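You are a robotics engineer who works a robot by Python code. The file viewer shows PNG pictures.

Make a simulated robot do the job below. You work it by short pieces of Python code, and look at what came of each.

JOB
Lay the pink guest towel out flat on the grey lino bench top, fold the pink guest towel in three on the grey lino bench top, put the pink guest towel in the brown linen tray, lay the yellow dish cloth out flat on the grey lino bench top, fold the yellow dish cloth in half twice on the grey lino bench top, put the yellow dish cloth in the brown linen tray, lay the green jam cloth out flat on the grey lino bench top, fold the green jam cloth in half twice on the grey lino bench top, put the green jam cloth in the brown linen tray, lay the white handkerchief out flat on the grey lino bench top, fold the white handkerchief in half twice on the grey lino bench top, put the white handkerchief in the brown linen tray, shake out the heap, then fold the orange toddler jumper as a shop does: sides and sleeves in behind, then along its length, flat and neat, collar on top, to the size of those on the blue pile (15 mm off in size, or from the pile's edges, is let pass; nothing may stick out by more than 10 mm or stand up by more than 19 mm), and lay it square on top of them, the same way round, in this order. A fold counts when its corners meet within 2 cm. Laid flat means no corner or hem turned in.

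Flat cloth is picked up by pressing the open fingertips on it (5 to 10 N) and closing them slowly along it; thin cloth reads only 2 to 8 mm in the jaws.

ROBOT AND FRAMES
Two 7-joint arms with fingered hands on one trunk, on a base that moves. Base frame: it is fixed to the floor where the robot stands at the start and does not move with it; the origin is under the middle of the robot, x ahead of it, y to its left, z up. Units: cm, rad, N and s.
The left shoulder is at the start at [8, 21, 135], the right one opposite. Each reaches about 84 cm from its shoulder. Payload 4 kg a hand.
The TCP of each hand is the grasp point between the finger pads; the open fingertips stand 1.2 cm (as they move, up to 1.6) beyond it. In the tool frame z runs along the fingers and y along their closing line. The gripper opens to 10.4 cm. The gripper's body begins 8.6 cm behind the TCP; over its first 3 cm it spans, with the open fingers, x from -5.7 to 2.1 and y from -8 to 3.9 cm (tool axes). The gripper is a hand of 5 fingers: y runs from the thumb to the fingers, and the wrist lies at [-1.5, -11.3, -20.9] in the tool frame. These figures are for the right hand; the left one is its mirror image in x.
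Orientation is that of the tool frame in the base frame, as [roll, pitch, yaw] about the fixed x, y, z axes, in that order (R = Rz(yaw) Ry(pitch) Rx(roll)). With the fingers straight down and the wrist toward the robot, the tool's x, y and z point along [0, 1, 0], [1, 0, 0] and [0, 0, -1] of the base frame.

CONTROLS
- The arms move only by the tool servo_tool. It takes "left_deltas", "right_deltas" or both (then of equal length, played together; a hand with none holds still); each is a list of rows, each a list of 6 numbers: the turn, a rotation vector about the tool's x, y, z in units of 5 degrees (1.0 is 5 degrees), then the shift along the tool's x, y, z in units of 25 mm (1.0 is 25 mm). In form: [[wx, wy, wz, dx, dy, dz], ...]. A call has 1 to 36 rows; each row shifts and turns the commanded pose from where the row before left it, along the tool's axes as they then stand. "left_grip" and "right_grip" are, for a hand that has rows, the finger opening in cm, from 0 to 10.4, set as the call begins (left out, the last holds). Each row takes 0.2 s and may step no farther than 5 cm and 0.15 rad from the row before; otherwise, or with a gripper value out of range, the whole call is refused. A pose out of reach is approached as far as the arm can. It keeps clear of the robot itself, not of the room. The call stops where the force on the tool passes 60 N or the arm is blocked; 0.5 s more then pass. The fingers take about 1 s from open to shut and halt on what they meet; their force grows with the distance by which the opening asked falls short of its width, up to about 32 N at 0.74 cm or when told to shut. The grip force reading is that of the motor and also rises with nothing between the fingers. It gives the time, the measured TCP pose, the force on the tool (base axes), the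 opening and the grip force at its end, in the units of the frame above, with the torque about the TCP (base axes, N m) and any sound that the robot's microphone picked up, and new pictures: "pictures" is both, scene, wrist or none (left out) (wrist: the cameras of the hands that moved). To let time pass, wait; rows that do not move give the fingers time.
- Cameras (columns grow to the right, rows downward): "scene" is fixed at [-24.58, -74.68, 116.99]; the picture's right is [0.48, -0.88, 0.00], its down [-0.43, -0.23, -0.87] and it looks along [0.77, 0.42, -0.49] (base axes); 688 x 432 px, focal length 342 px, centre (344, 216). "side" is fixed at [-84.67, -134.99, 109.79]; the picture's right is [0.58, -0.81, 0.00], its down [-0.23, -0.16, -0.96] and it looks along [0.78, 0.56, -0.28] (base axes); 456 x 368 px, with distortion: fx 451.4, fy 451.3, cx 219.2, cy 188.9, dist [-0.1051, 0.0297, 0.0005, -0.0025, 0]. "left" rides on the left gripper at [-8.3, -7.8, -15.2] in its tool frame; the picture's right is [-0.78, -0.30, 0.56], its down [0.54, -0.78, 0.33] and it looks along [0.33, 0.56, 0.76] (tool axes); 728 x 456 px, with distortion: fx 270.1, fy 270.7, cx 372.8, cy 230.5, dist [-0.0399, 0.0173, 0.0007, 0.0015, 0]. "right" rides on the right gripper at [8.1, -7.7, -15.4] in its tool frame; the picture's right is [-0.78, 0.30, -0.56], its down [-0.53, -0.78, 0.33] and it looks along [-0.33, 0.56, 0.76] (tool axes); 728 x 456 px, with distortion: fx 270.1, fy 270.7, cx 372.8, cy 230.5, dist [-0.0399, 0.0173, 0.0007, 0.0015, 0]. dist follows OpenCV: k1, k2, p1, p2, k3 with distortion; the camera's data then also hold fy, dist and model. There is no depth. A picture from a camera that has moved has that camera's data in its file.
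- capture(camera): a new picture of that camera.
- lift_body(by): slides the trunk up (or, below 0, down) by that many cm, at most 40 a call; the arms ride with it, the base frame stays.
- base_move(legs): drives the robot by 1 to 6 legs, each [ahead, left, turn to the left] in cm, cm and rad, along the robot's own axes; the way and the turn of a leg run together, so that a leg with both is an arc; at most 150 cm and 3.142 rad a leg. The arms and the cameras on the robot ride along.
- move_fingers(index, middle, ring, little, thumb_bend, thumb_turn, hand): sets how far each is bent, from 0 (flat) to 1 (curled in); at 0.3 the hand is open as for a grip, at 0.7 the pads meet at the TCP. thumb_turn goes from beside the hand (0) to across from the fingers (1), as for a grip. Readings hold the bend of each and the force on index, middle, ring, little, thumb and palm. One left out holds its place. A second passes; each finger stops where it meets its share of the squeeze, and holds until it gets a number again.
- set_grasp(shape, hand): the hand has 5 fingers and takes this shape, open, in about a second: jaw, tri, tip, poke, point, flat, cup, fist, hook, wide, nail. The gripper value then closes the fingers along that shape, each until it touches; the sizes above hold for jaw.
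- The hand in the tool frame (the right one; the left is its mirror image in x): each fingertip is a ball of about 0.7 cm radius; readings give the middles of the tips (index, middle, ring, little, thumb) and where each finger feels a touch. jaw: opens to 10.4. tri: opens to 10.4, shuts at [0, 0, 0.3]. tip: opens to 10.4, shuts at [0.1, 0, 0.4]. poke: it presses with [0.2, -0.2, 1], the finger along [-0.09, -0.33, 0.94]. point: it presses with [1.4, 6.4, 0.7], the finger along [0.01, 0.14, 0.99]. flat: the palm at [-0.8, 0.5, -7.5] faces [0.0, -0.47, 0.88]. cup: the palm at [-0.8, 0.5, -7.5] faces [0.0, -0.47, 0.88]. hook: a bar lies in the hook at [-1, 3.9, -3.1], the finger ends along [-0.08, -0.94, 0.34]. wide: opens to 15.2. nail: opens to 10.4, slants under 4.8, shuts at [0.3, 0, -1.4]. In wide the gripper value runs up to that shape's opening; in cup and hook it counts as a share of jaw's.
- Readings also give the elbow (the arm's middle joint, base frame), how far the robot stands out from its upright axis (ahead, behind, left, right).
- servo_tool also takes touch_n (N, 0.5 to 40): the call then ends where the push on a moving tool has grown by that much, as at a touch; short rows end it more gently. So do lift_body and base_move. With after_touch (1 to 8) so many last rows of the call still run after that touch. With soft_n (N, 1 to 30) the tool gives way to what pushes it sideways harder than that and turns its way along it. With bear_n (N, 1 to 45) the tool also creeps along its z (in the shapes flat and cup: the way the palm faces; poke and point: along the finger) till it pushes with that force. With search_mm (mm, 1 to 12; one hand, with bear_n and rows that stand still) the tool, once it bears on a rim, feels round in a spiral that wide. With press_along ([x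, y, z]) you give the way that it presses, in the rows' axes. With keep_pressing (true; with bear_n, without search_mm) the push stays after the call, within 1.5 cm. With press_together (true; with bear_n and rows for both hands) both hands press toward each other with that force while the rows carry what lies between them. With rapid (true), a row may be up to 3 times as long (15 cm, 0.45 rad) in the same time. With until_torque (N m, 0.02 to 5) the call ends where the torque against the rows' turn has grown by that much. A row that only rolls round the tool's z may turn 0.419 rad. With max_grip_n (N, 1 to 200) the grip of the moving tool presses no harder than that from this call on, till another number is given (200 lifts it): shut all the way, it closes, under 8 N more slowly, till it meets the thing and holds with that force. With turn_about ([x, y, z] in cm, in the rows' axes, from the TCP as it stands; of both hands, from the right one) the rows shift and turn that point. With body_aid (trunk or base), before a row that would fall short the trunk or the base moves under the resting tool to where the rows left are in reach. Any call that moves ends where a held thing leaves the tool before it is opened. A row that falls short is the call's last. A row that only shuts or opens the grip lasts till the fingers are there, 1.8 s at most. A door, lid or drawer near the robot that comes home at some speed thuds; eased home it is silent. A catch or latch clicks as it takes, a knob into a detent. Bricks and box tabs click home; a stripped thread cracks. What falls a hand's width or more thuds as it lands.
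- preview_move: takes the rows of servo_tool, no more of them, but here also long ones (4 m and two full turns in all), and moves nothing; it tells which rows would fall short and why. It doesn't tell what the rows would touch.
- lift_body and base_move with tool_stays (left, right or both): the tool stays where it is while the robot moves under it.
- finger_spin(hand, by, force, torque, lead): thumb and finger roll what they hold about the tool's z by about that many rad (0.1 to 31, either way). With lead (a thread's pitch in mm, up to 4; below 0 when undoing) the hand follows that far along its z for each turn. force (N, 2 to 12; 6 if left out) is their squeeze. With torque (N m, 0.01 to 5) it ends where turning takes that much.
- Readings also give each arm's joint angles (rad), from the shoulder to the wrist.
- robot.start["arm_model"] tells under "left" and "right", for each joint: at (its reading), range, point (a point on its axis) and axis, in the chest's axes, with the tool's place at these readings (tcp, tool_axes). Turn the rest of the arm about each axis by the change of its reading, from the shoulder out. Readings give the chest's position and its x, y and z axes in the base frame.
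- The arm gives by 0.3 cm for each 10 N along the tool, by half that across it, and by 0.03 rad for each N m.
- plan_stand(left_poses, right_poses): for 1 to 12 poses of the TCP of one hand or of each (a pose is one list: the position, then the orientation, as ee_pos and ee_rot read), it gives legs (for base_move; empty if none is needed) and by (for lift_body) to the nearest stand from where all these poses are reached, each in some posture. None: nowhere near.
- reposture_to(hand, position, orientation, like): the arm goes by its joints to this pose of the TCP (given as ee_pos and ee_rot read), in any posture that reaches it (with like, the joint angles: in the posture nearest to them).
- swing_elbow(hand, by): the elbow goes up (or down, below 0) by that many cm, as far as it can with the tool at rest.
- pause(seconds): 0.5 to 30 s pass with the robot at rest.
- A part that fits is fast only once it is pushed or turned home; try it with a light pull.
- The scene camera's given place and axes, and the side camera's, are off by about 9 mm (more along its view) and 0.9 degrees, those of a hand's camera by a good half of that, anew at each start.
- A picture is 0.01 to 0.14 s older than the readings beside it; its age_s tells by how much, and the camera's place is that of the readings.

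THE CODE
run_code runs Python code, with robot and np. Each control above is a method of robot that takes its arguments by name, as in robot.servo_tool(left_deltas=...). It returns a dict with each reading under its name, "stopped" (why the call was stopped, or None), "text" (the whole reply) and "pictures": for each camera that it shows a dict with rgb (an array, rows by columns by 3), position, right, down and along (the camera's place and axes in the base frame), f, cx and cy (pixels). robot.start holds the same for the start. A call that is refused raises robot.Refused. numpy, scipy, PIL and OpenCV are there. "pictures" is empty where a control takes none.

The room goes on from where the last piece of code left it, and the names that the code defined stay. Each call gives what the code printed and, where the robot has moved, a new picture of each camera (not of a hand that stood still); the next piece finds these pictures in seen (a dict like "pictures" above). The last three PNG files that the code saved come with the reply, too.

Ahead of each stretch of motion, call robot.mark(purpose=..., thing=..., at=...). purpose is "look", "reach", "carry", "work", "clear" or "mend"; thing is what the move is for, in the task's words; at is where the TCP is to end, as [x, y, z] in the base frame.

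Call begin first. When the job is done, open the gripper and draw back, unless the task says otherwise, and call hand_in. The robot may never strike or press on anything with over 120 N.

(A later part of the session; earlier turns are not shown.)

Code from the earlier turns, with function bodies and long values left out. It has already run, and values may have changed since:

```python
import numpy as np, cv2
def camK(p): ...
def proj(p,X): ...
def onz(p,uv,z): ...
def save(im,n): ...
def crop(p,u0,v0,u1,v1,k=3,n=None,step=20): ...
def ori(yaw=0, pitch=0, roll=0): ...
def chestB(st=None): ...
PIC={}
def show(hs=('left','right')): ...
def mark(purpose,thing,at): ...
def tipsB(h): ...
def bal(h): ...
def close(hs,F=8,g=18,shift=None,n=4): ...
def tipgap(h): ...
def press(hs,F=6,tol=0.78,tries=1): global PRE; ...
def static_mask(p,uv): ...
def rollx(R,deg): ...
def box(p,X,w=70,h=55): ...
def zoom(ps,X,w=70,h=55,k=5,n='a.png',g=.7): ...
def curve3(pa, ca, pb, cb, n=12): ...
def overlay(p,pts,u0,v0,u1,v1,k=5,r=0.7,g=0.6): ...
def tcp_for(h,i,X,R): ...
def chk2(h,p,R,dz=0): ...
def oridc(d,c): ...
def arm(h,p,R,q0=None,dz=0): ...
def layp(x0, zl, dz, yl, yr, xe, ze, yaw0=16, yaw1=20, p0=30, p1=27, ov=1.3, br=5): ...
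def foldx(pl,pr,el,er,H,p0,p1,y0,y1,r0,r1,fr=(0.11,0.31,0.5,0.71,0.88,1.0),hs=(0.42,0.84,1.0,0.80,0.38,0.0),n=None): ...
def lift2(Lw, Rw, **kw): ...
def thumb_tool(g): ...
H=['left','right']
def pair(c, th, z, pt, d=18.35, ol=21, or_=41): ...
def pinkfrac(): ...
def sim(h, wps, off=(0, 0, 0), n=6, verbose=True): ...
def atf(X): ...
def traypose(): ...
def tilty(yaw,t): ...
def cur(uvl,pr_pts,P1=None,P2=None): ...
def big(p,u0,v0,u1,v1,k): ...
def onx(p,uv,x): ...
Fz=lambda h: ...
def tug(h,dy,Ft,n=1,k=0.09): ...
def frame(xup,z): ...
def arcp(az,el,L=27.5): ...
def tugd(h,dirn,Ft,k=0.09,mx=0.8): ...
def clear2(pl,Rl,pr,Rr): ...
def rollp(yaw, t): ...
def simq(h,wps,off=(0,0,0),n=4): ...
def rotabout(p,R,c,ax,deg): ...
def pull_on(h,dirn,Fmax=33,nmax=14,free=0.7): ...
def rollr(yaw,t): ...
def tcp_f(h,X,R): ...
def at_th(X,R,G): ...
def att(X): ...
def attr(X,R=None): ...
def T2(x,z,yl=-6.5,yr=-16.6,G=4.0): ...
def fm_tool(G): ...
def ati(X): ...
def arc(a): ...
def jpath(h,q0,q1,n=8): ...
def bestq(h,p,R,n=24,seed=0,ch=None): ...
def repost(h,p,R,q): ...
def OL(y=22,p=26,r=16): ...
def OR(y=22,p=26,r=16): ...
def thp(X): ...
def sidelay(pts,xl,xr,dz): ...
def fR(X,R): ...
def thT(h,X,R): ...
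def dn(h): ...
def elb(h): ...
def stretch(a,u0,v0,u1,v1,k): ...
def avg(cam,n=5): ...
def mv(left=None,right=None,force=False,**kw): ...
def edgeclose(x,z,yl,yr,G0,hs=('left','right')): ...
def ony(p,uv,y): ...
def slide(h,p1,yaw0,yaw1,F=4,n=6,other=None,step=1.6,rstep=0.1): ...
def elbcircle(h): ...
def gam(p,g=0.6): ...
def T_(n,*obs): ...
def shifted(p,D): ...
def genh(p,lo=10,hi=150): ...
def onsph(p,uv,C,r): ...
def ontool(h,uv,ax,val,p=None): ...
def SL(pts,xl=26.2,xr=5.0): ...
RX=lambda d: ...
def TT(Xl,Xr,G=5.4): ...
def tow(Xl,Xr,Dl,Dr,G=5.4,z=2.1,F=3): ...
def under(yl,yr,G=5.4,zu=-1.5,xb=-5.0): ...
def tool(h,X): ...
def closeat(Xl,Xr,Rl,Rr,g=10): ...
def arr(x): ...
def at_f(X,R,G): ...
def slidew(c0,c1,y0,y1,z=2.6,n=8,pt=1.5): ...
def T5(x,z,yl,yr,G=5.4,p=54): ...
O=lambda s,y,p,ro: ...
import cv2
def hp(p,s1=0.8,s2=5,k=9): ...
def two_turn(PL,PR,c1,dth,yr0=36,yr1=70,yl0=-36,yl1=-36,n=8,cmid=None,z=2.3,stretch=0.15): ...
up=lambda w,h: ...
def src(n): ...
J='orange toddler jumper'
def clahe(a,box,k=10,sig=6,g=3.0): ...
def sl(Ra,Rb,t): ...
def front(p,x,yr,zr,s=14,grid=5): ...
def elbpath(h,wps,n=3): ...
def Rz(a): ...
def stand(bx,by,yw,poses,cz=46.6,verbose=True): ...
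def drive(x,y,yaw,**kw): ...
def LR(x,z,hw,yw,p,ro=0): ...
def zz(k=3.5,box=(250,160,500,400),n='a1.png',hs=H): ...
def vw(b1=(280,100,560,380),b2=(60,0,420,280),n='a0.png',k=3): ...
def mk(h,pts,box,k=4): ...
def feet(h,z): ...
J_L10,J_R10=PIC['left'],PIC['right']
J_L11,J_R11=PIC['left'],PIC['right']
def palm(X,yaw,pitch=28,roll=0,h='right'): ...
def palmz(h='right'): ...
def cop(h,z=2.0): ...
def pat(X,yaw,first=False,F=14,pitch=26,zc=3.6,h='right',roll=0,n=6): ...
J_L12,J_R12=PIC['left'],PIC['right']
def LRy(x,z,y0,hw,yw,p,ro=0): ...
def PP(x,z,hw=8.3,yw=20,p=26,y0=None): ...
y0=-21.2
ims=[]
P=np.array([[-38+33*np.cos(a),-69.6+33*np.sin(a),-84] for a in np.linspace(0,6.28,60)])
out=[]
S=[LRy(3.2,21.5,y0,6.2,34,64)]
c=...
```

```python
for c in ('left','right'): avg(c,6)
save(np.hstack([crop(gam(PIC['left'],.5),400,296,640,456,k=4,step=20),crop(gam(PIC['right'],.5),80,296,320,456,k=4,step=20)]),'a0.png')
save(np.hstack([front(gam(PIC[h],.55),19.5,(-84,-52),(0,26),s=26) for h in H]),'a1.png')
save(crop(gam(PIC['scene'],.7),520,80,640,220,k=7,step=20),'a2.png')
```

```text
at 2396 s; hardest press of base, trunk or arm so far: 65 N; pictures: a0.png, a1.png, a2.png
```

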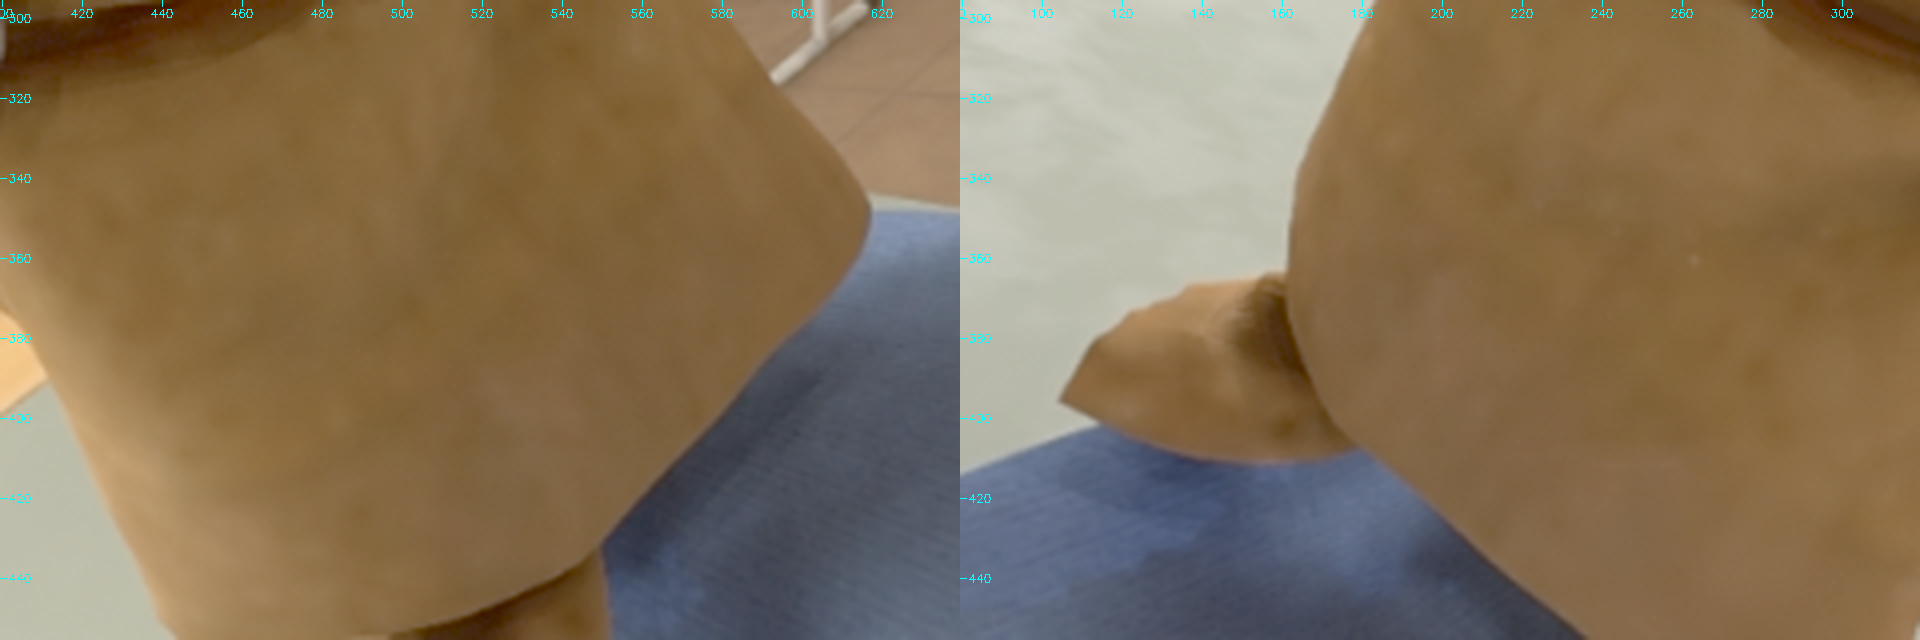

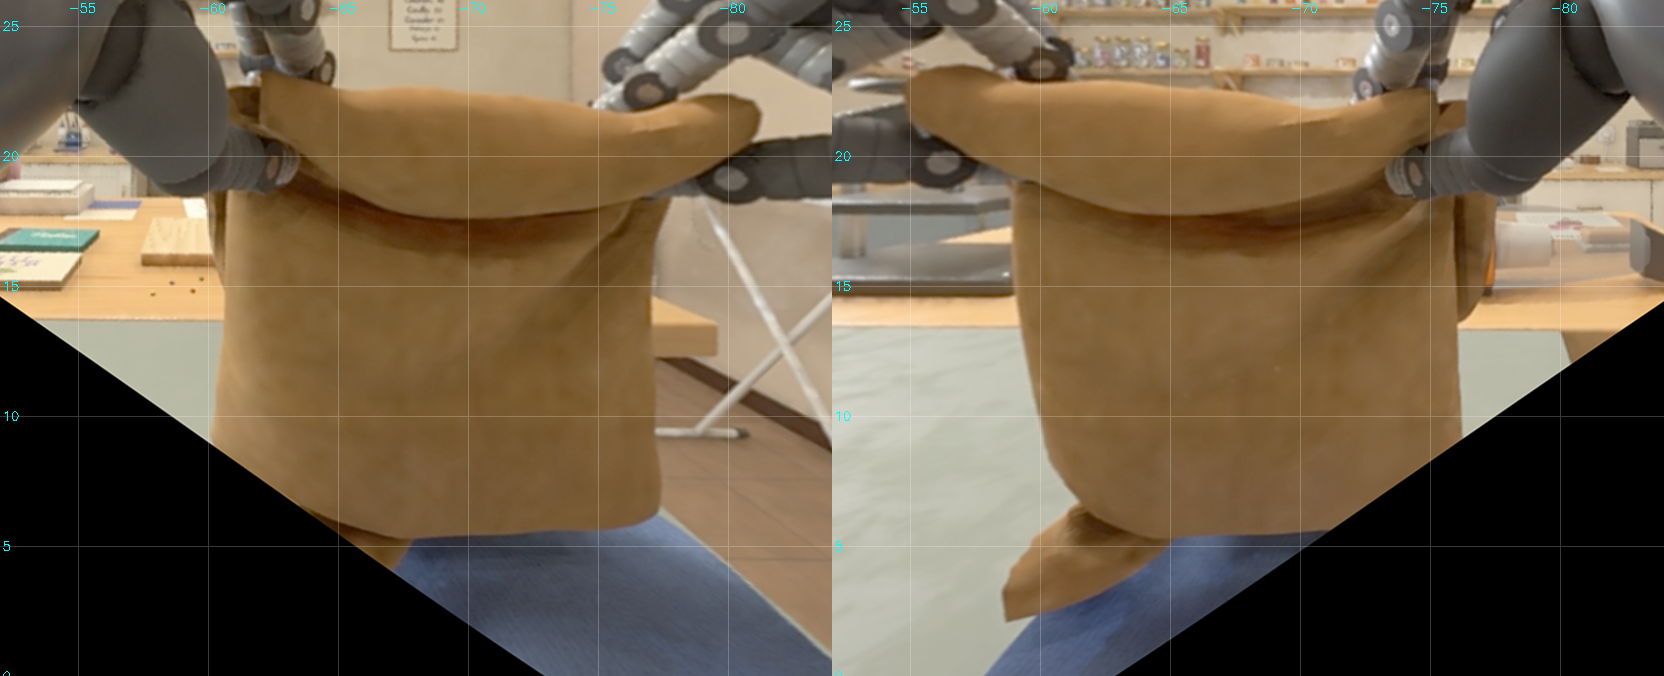

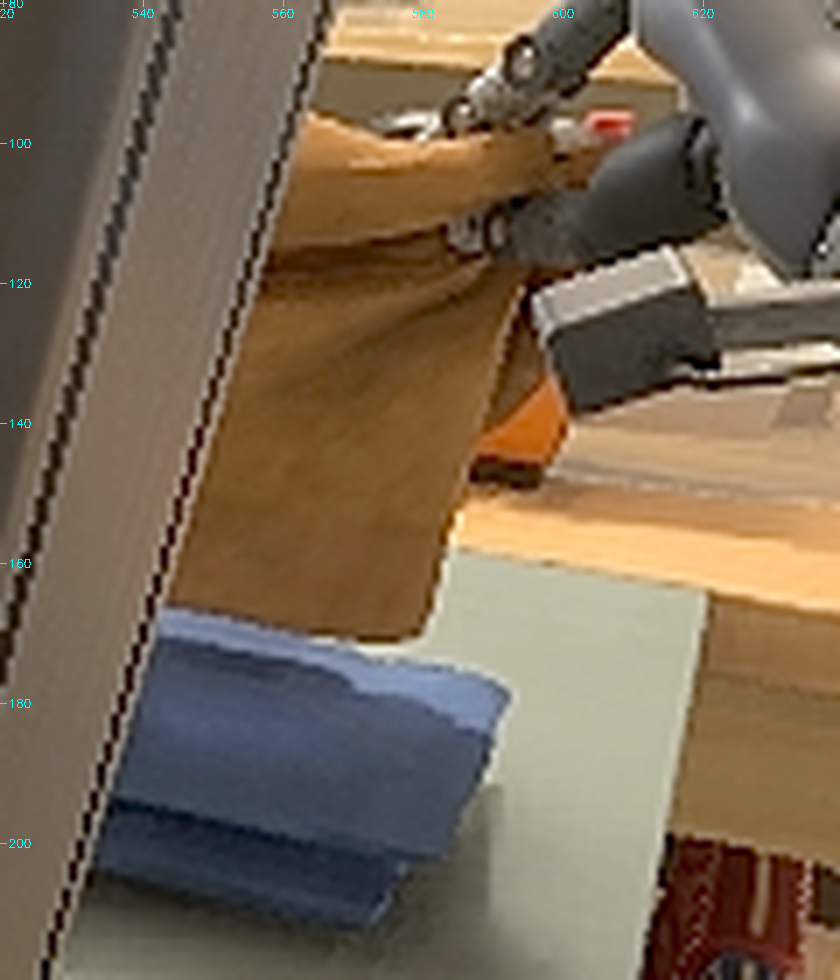

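```python
y0=-69.5
def LRs(x,z,y0,hw,yw,p,sk=1.0):
    a,b=LRy(x,z,y0,hw,yw,p); d=hw*np.sin(np.radians(sk))
    return (a[0]-[d,0,0],a[1]),(b[0]+[d,0,0],b[1])
S=[LRs(18.5,24.5,-68.8,6.2,34,62),LRs(23,25,y0,6.2,34,58),LRs(26.3,23,y0,6.2,34,55)]
mark('carry',J,S[-1][1][0])
mv(left=[s[0] for s in S],right=[s[1] for s in S],step=1.2,hold=3)
show(); print([tipgap(h) for h in H])
for c in ('left','right','side','scene'): avg(c,4)
save(np.hstack([gam(PIC['left'],.6)['rgb'],gam(PIC['right'],.6)['rgb']]),'a0.png')
save(crop(gam(PIC['side'],.7),280,50,410,160,k=8,step=10),'a1.png')
```

```text
left p [ 26.19 -63.25  22.87] ypr [-33.8  55.1   0.1] F [-0.6 -2.3 -1.1] gap 0.02 gf 10.8 ff [0.0, 0.0, 0.1, 0.1, 0.1, 0.0] elb [-21. -44.  18.]
right p [ 26.44 -75.72  22.88] ypr [34.  55.1 -0.1] F [-0.3  2.1  0.5] gap 0.01 gf 10.7 ff [0.1, 0.0, 0.1, 0.0, 0.0, 0.1] elb [-21. -93.  18.]
[[1.98, 2.0], [2.16, 2.48]]
at 2399 s; hardest press of base, trunk or arm so far: 65 N; pictures: scene, right, left, side, a0.png, a1.png
```

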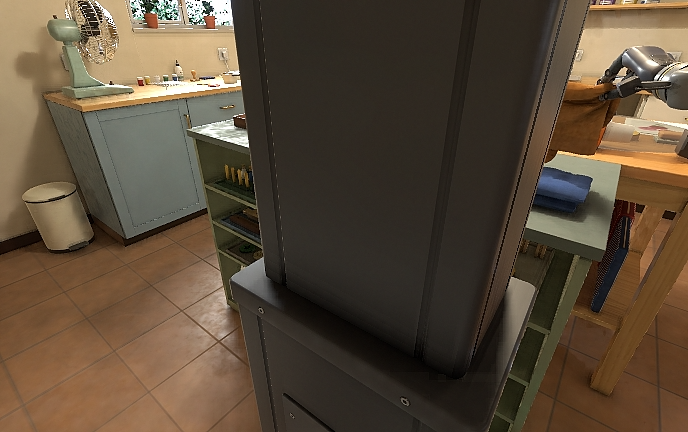

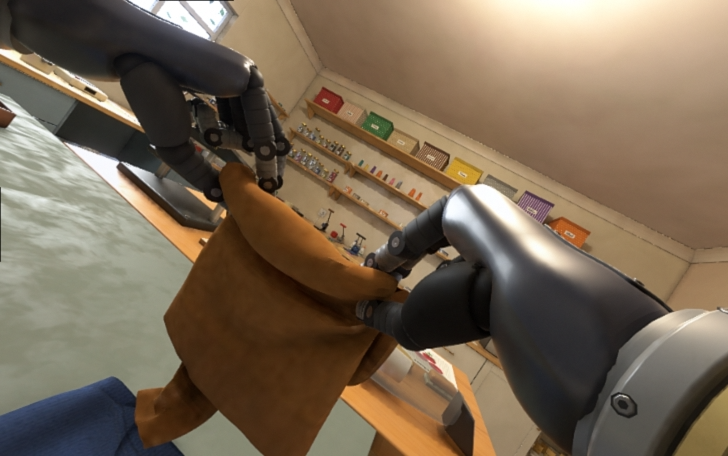

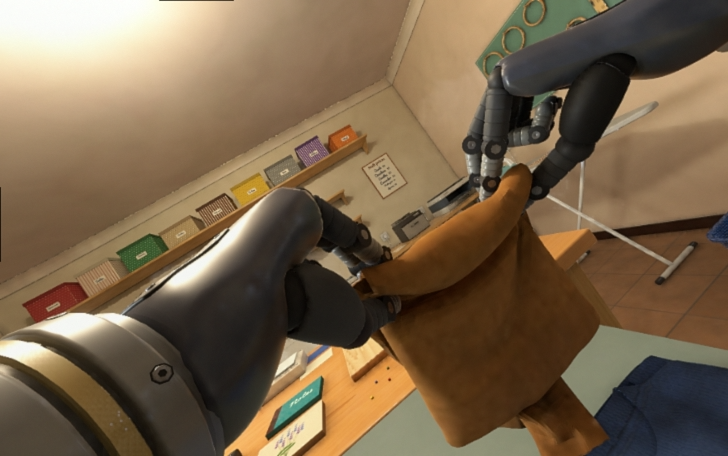

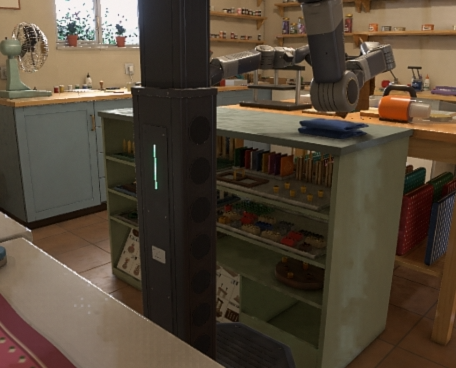

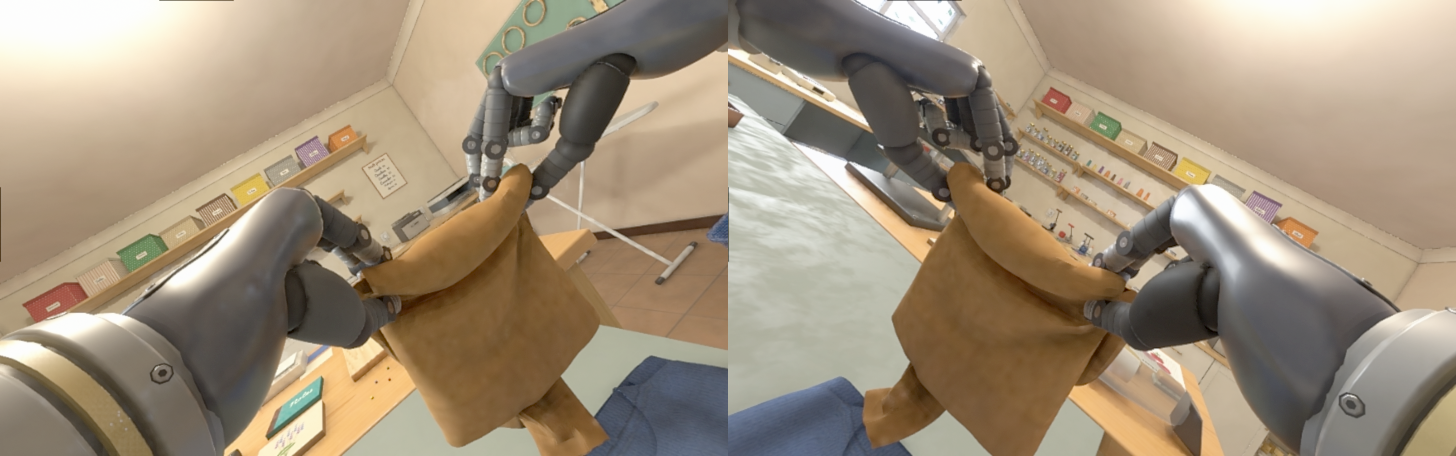

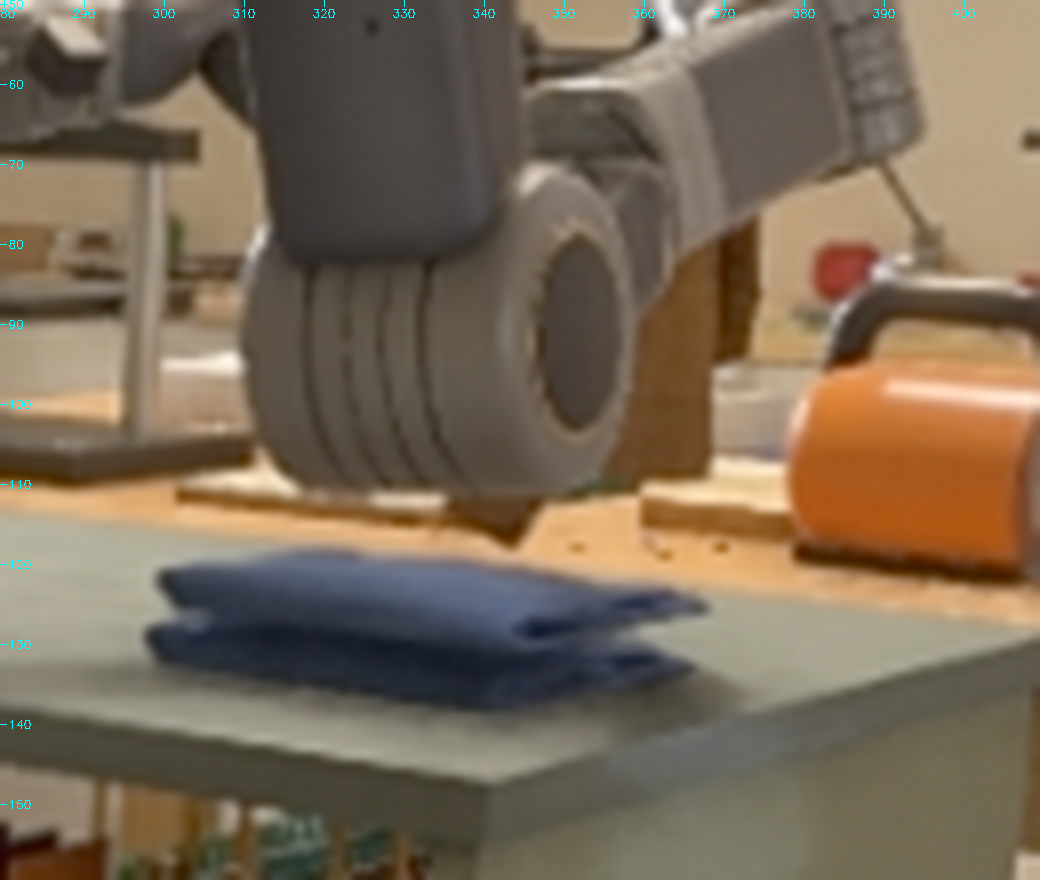

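```python
L,Rr_=PIC['left'],PIC['right']; J_L15,J_R15=L,Rr_
T_('hemL',(L,(453,447)),(Rr_,(164,318))); T_('cuff tip',(L,(608,438)),(Rr_,(143,448))); T_('cuff root R',(L,(561,377)),(Rr_,(218,410)))
print('hemR',[onx(L,(600,322),x).round(1).tolist() for x in (25,26,27)])
for z in (3.6,4.2): print(z,'blue far R',onz(L,(652,356),z).round(1),'far L',onz(Rr_,(113,376),z).round(1))
save(np.hstack([crop(gam(L,.5),480,336,680,456,k=4,step=20),crop(gam(Rr_,.5),60,336,260,456,k=4,step=20)]),'a0.png')
```

```text
hemL [ 28.2 -61.2   9.3] [0.14, 0.14]
cuff tip [ 23.2 -69.5   6.4] [0.03, 0.03]
cuff root R [ 26.4 -71.    8.5] [0.06, 0.06]
hemR [[25.0, -75.7, 10.4], [26.0, -76.5, 9.5], [27.0, -77.4, 8.6]]
3.6 blue far R [ 26.5 -79.3   3.6] far L [ 26.8 -61.3   3.6]
4.2 blue far R [ 26.  -78.8   4.2] far L [ 26.3 -61.7   4.2]
at 2399 s; hardest press of base, trunk or arm so far: 65 N; pictures: a0.png
```

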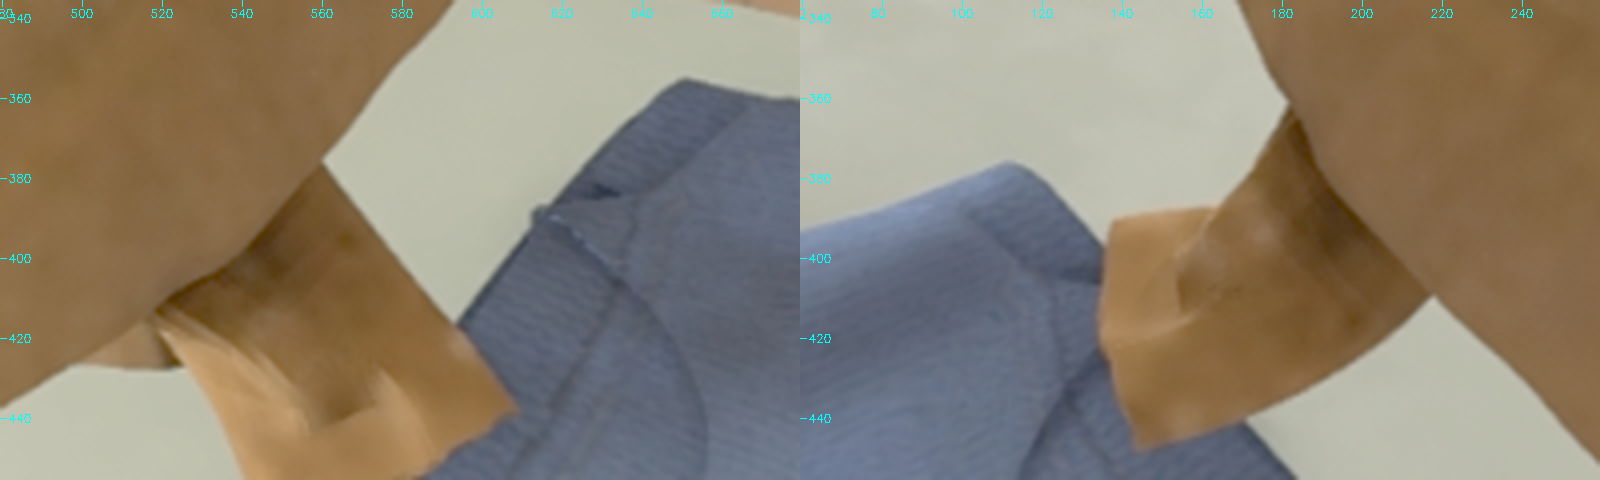

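```python
y0=-70.3
S=[LRs(30,22.8,-70,6.15,34,55),LRs(30.8,20.3,y0,6.15,34,55),LRs(29,19.4,y0,6.15,34,55),LRs(25.6,19.1,y0,6.15,34,55)]
mark('carry',J,S[-1][1][0])
mv(left=[s[0] for s in S],right=[s[1] for s in S],step=0.9,hold=2)
show(); print([tipgap(h) for h in H])
for c in ('left','right','side','scene'): avg(c,3)
save(np.hstack([gam(PIC['left'],.6)['rgb'],gam(PIC['right'],.6)['rgb']]),'a0.png')
save(crop(gam(PIC['side'],.7),290,70,400,150,k=9,step=10),'a1.png')
```

```text
left p [ 25.46 -64.18  19.2 ] ypr [-34.2  54.8  -0.2] F [ 0.9 -1.2 -0.1] gap 0.02 gf 10.9 ff [0.0, 0.0, 0.0, 0.0, 0.0, 0.0] elb [-23. -45.  18.]
right p [ 25.57 -76.58  19.25] ypr [34.  55.1 -0.1] F [-0.5  1.3 -0.1] gap 0.01 gf 10.9 ff [0.0, 0.1, 0.0, 0.1, 0.1, 0.1] elb [-23. -92.  17.]
[[1.98, 2.0], [2.16, 2.48]]
at 2404 s; hardest press of base, trunk or arm so far: 65 N; pictures: scene, right, left, side, a0.png, a1.png
```

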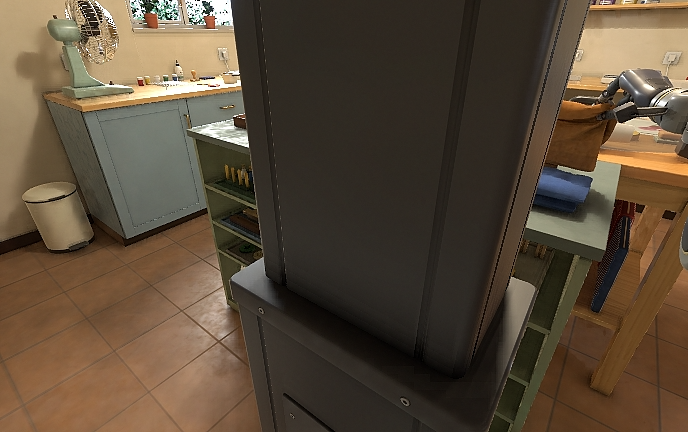

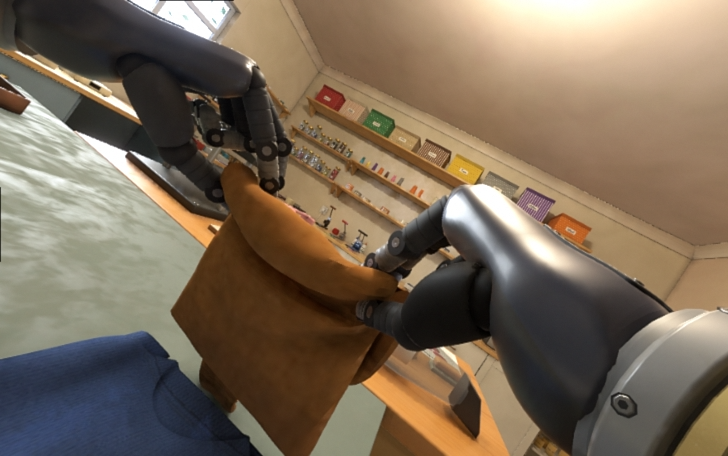

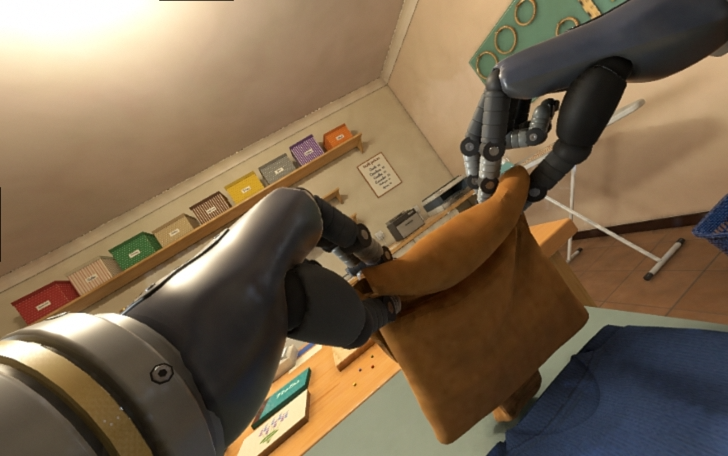

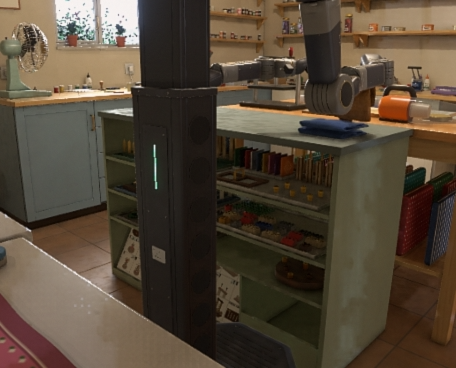

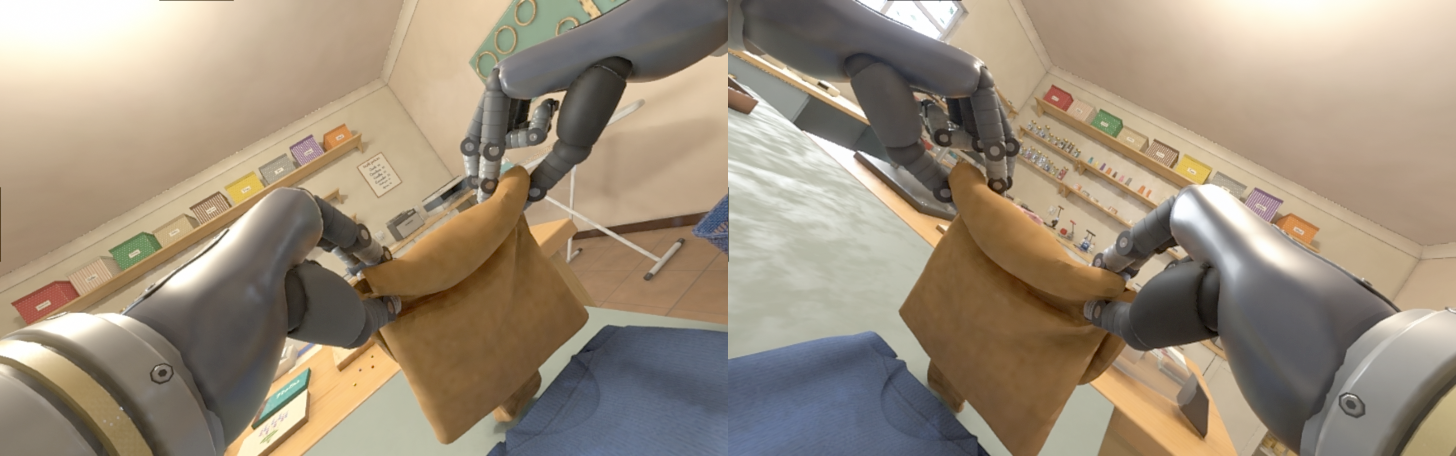

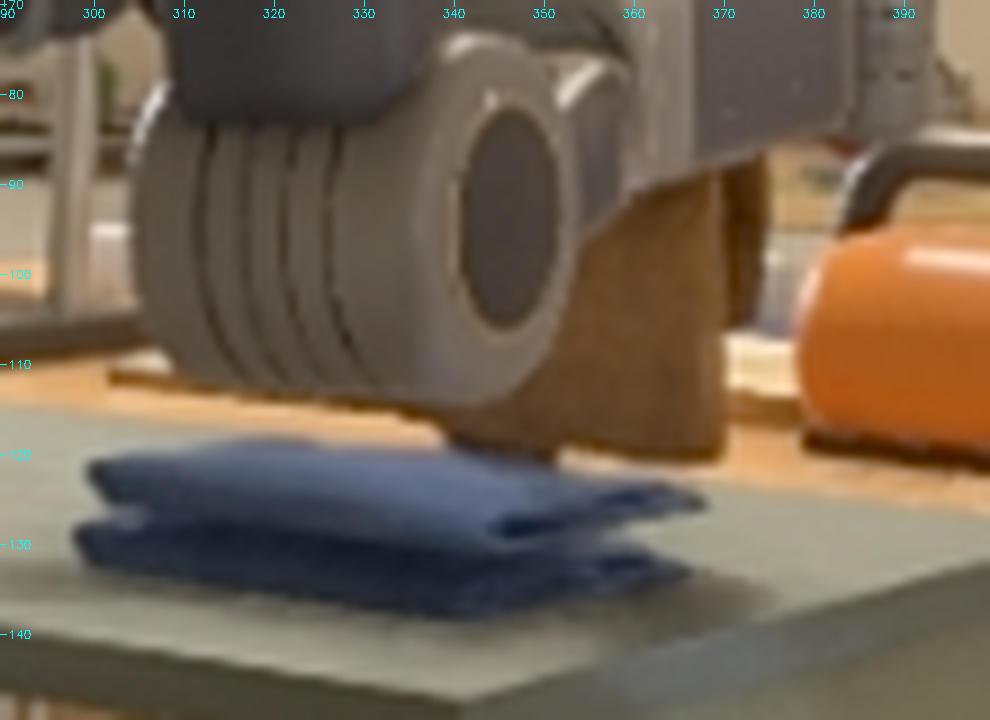

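```python
L,Rr_=PIC['left'],PIC['right']; J_L16,J_R16=L,Rr_
save(np.hstack([crop(gam(L,.5),420,290,640,456,k=4,step=20),crop(gam(Rr_,.5),110,290,330,456,k=4,step=20)]),'a0.png')
T_('hemL',(L,(446,443)),(Rr_,(171,311)))
T_('blue collar L',(L,(499,442)),(Rr_,(177,362))); T_('blue collar R',(L,(574,354)),(Rr_,(249,437)))
for z in (3.6,4.0): print(z,'blue far R',onz(L,(608,325),z).round(1),'far L',onz(Rr_,(145,331),z).round(1))
print('hemR',[onz(L,(588,318),z).round(1).tolist() for z in (5,5.6,6.2)])
```

```text
hemL [ 28.  -61.8   5.9] [0.0, 0.0]
blue collar L [ 28.  -65.2   2.9] [0.1, 0.1]
blue collar R [ 26.8 -74.6   4.2] [0.08, 0.08]
3.6 blue far R [ 26.7 -79.1   3.6] far L [ 27.2 -61.4   3.6]
4.0 blue far R [ 26.3 -78.7   4. ] far L [ 26.7 -61.8   4. ]
hemR [[27.1, -78.2, 5.0], [26.4, -77.6, 5.6], [25.7, -77.0, 6.2]]
at 2404 s; hardest press of base, trunk or arm so far: 65 N; pictures: a0.png
```

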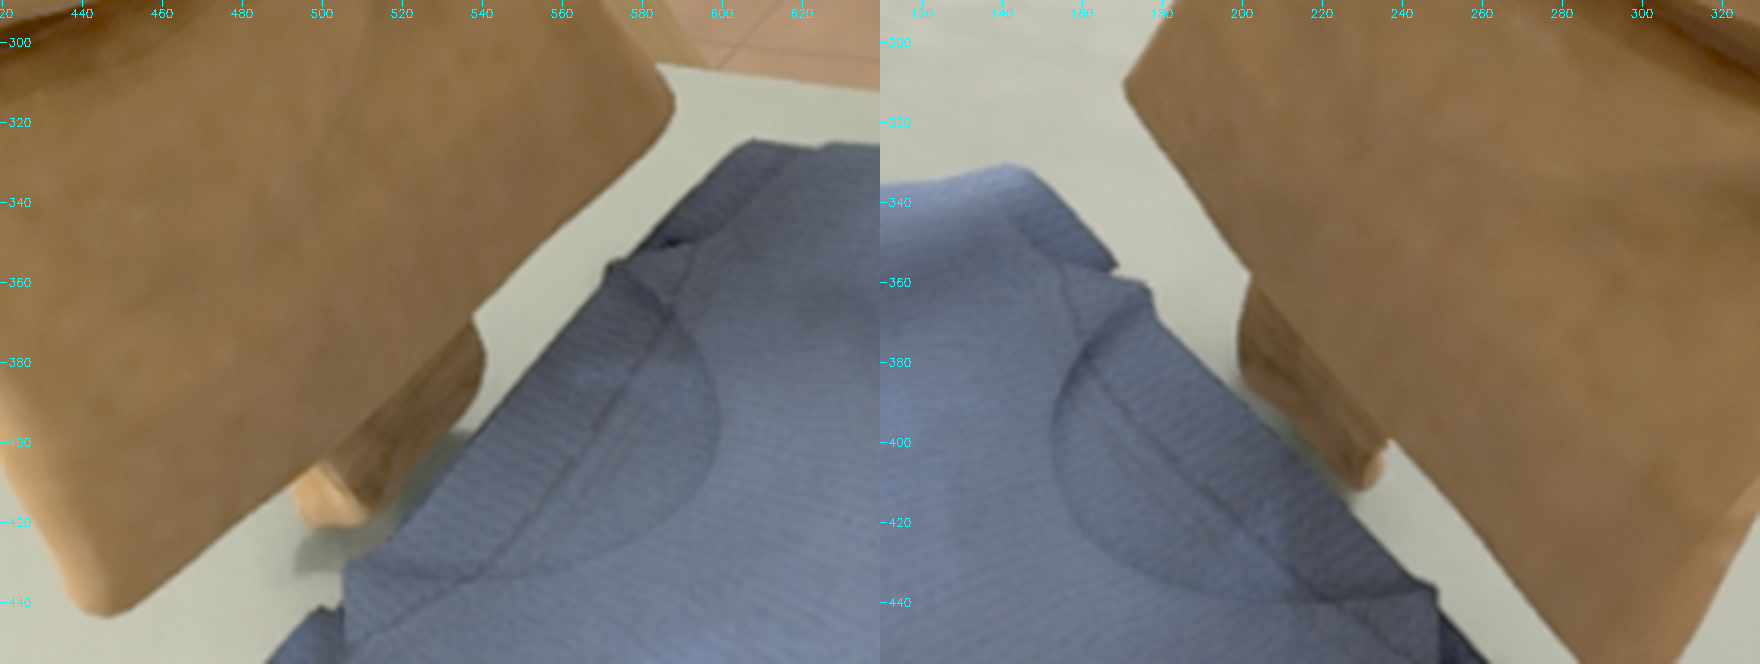

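```python
y0=-70.45
S=[LRs(23.8,17.9,y0,6.15,34,55),LRs(20.2,14.8,y0,6.15,34,55),LRs(16.4,11.5,y0,6.15,35,55),LRs(13.3,8.6,y0,6.15,36,54)]
mark('carry',J,S[-1][1][0])
mv(left=[s[0] for s in S],right=[s[1] for s in S],step=1.0,hold=2)
show(); print([tipgap(h) for h in H])
for c in ('left','right','side','scene'): avg(c,3)
save(np.hstack([gam(PIC['left'],.6)['rgb'],gam(PIC['right'],.6)['rgb']]),'a0.png')
save(crop(gam(PIC['side'],.7),285,85,395,150,k=10,step=10),'a1.png')
```

```text
left p [ 13.14 -64.24   8.71] ypr [-35.5  54.2   0.1] F [ 0.2 -1.  -0.1] gap 0.06 gf 11.2 ff [0.1, 0.0, 0.0, 0.0, 0.0, 0.0] elb [-35. -49.  17.]
right p [ 13.35 -76.65   8.57] ypr [35.8 53.8  0.5] F [1.3 0.9 0.4] gap 0.01 gf 11.2 ff [0.0, 0.0, 0.1, 0.0, 0.1, 0.1] elb [-34. -90.  17.]
[[1.98, 2.0], [2.16, 2.48]]
at 2408 s; hardest press of base, trunk or arm so far: 65 N; pictures: scene, right, left, side, a0.png, a1.png
```

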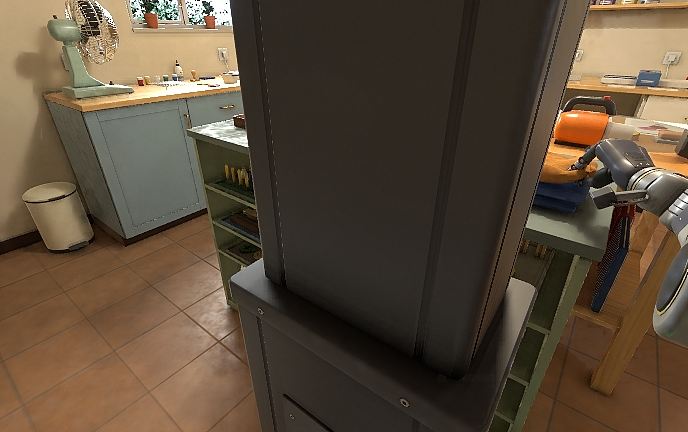

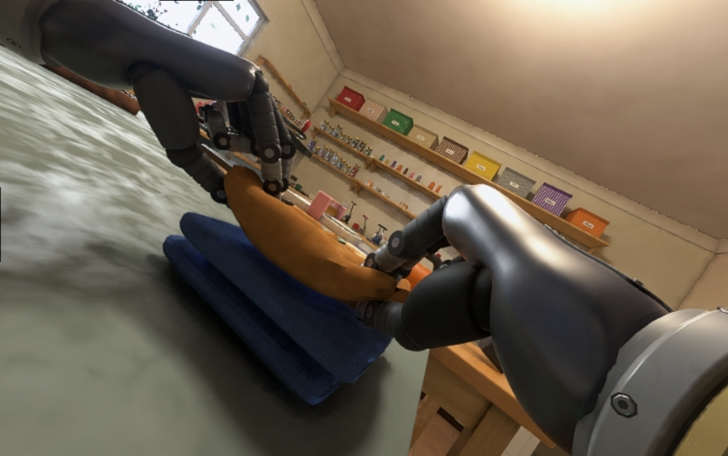

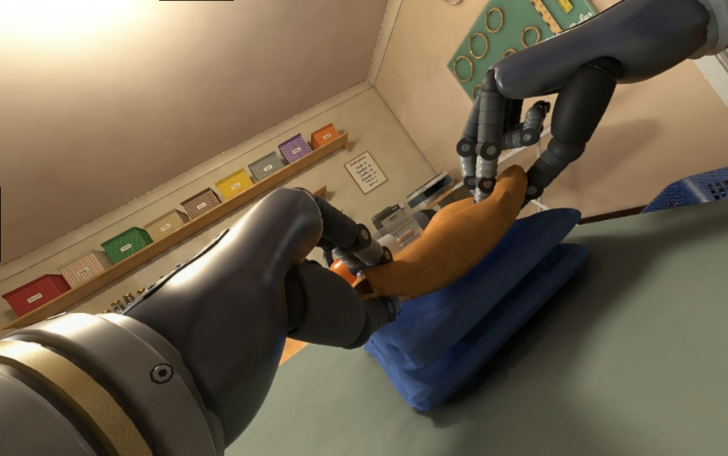

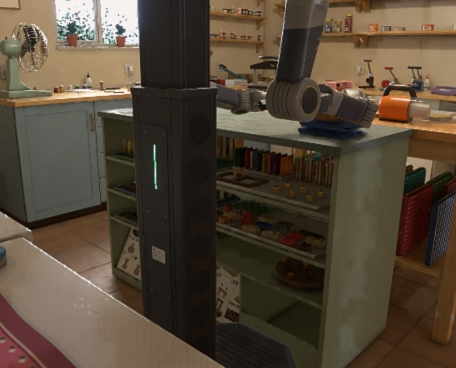

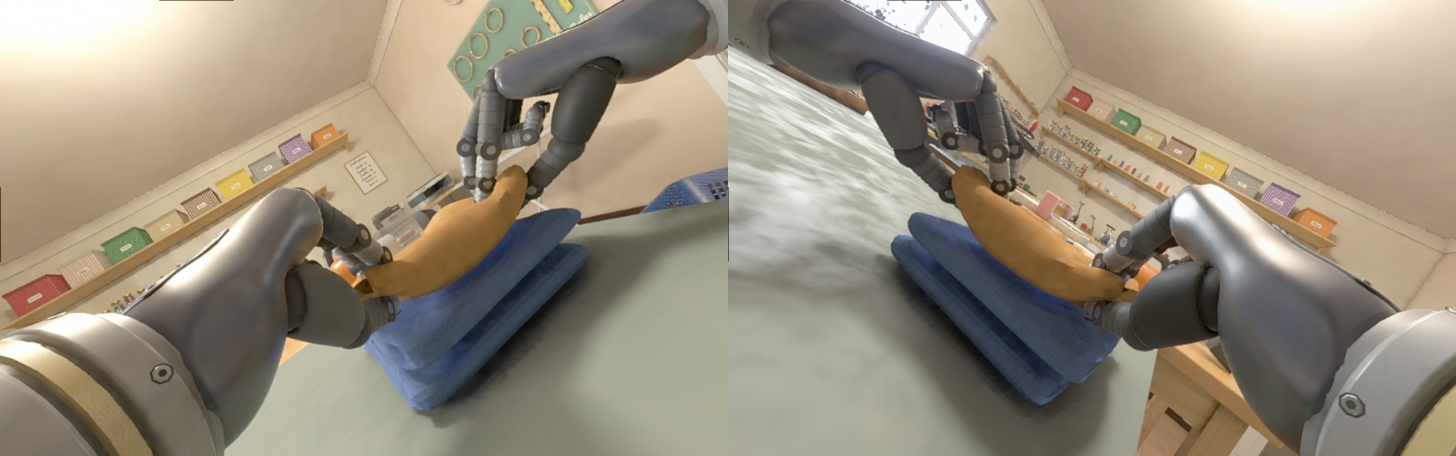

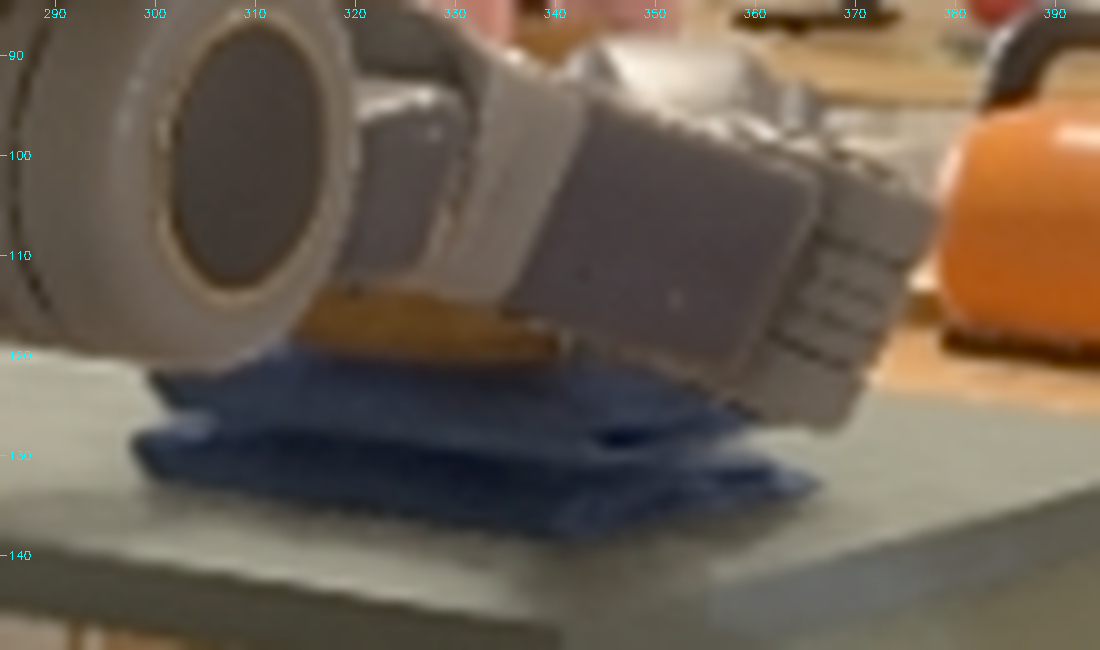

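```python
L,Rr_=PIC['left'],PIC['right']
T_('orL',(L,(366,274)),(Rr_,(229,171))); T_('orR',(L,(517,167)),(Rr_,(396,284)))
T_('blL',(L,(413,366)),(Rr_,(184,216))); T_('blR',(L,(579,212)),(Rr_,(349,380)))
T_('bl2L',(L,(420,408)),(Rr_,(166,243))); T_('bl2R',(L,(588,251)),(Rr_,(315,401)))
save(np.hstack([front(gam(PIC[h],.55),10,(-82,-58),(0,14),s=36) for h in H]),'a1.png')
print(tipsB('left')[4].round(1),tipsB('right')[4].round(1))
```

```text
orL [ 10.2 -63.5   9.7] [0.4, 0.4]
orR [ 10.9 -77.8   9.6] [0.1, 0.1]
blL [  9.8 -62.5   4.6] [0.16, 0.16]
blR [  9.6 -78.7   4.3] [0.05, 0.05]
bl2L [ 10.7 -61.5   1.8] [0.0, 0.0]
bl2R [ 10.1 -77.8   1.6] [0.11, 0.11]
[ 12.7 -63.9   7.5] [ 12.7 -77.    6.9]
at 2408 s; hardest press of base, trunk or arm so far: 65 N; pictures: a1.png
```

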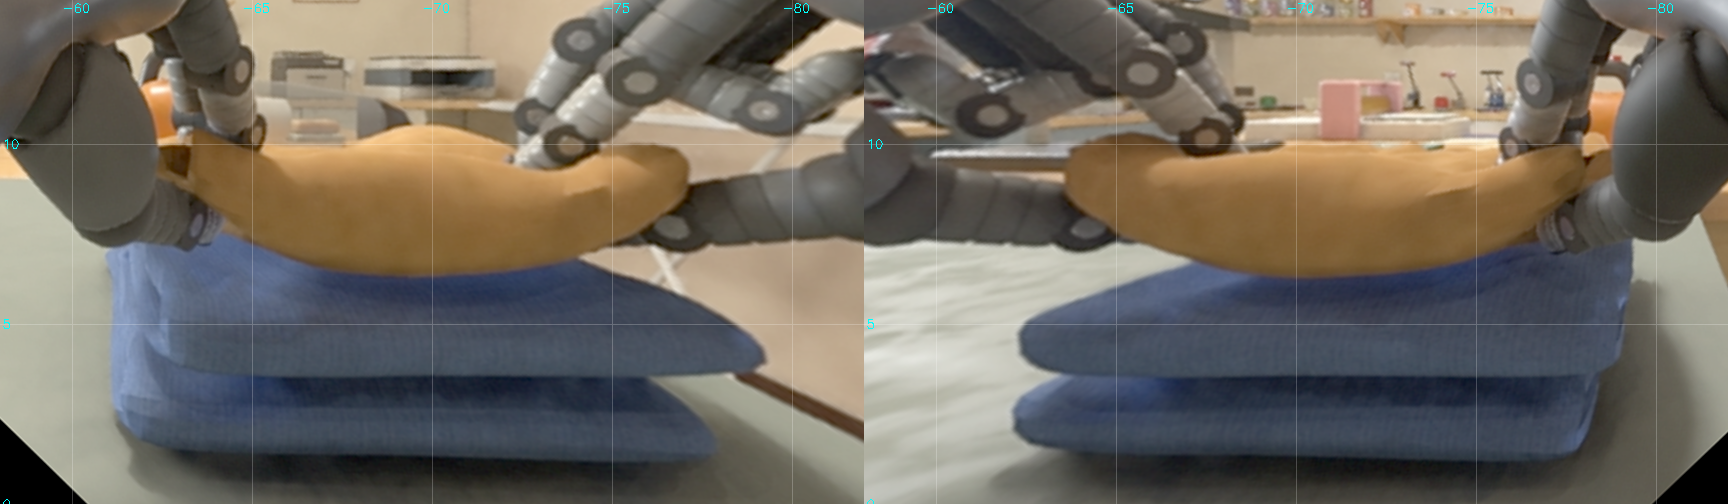

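```python
a,b=LRs(13.05,7.9,-70.45,6.2,36,54)
mv(left=[(a[0]-[0,0,0.25],a[1])],right=[(b[0]+[0,0,0.15],b[1])],step=0.5,hold=1)
show(); tl,tr=tipsB('left')[4],tipsB('right')[4]; print(tl.round(1),tr.round(1))
G=5.5; Rl,Rr=ori(-38,52),ori(38,52)
mark('clear',J,[6,-84,14])
lift2([(at_th(tl+[-0.2,0.1,-0.2],Rl,G),Rl)],[(at_th(tr+[-0.2,-0.1,-0.1],Rr,G),Rr)],lg=G,rg=G,step=0.9,ease=False,hold=3)
show()
Lw=[(at_th(tl+[-1.2,1.6,-0.6],Rl,G),Rl),(at_th(tl+[-2.8,4.2,-0.7],Rl,G),Rl)]
Rw=[(at_th(tr+[-1.2,-1.6,-0.6],Rr,G),Rr),(at_th(tr+[-2.8,-4.2,-0.7],Rr,G),Rr)]
lift2(Lw,Rw,step=0.9,hold=1)
show()
for c in ('left','right'): avg(c,2)
save(np.hstack([front(gam(PIC[h],.55),10,(-82,-58),(0,14),s=36) for h in H]),'a1.png')
```

```text
left p [ 12.92 -64.23   7.93] ypr [-36.6  54.1   0. ] F [ 0.  -0.3  4.6] gap 0.05 gf 11.0 ff [0.0, 0.0, 0.0, 0.0, 3.1, 0.0] elb [-34. -49.  17.]
right p [ 13.15 -76.7    8.21] ypr [36.5 53.8 -0.3] F [0.7 0.7 1. ] gap 0.01 gf 11.4 ff [0.0, 0.0, 0.0, 0.0, 0.0, 0.0] elb [-35. -90.  17.]
[ 12.5 -64.    6.8] [ 12.5 -77.    6.6]
left p [ 13.82 -65.16   9.51] ypr [-38.2  51.8   0.5] F [ 0.7 -0.5  3.5] gap 5.75 gf 0.1 ff [0.0, 0.1, 0.0, 0.0, 3.3, 0.1] elb [-34. -49.  17.]
right p [ 13.75 -75.88   9.6 ] ypr [37.5 52.2 -0.1] F [-0.4  0.1  0.9] gap 5.67 gf 0.1 ff [0.0, 0.0, 0.0, 0.1, 1.6, 0.0] elb [-34. -90.  17.]
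left p [ 11.42 -61.02   8.9 ] ypr [-37.7  51.9  -0.4] F [ 0.  -1.6  0.8] gap 5.66 gf 0.0 ff [0.0, 0.0, 0.0, 0.0, 0.0, 0.0] elb [-36. -50.  17.]
right p [ 11.42 -80.02   8.85] ypr [38.5 52.  -0.1] F [0.2 0.9 0.3] gap 5.67 gf 0.1 ff [0.0, 0.0, 0.0, 0.0, 0.0, 0.0] elb [-35. -89.  17.]
at 2414 s; hardest press of base, trunk or arm so far: 65 N; pictures: scene, right, left, side, a1.png
```

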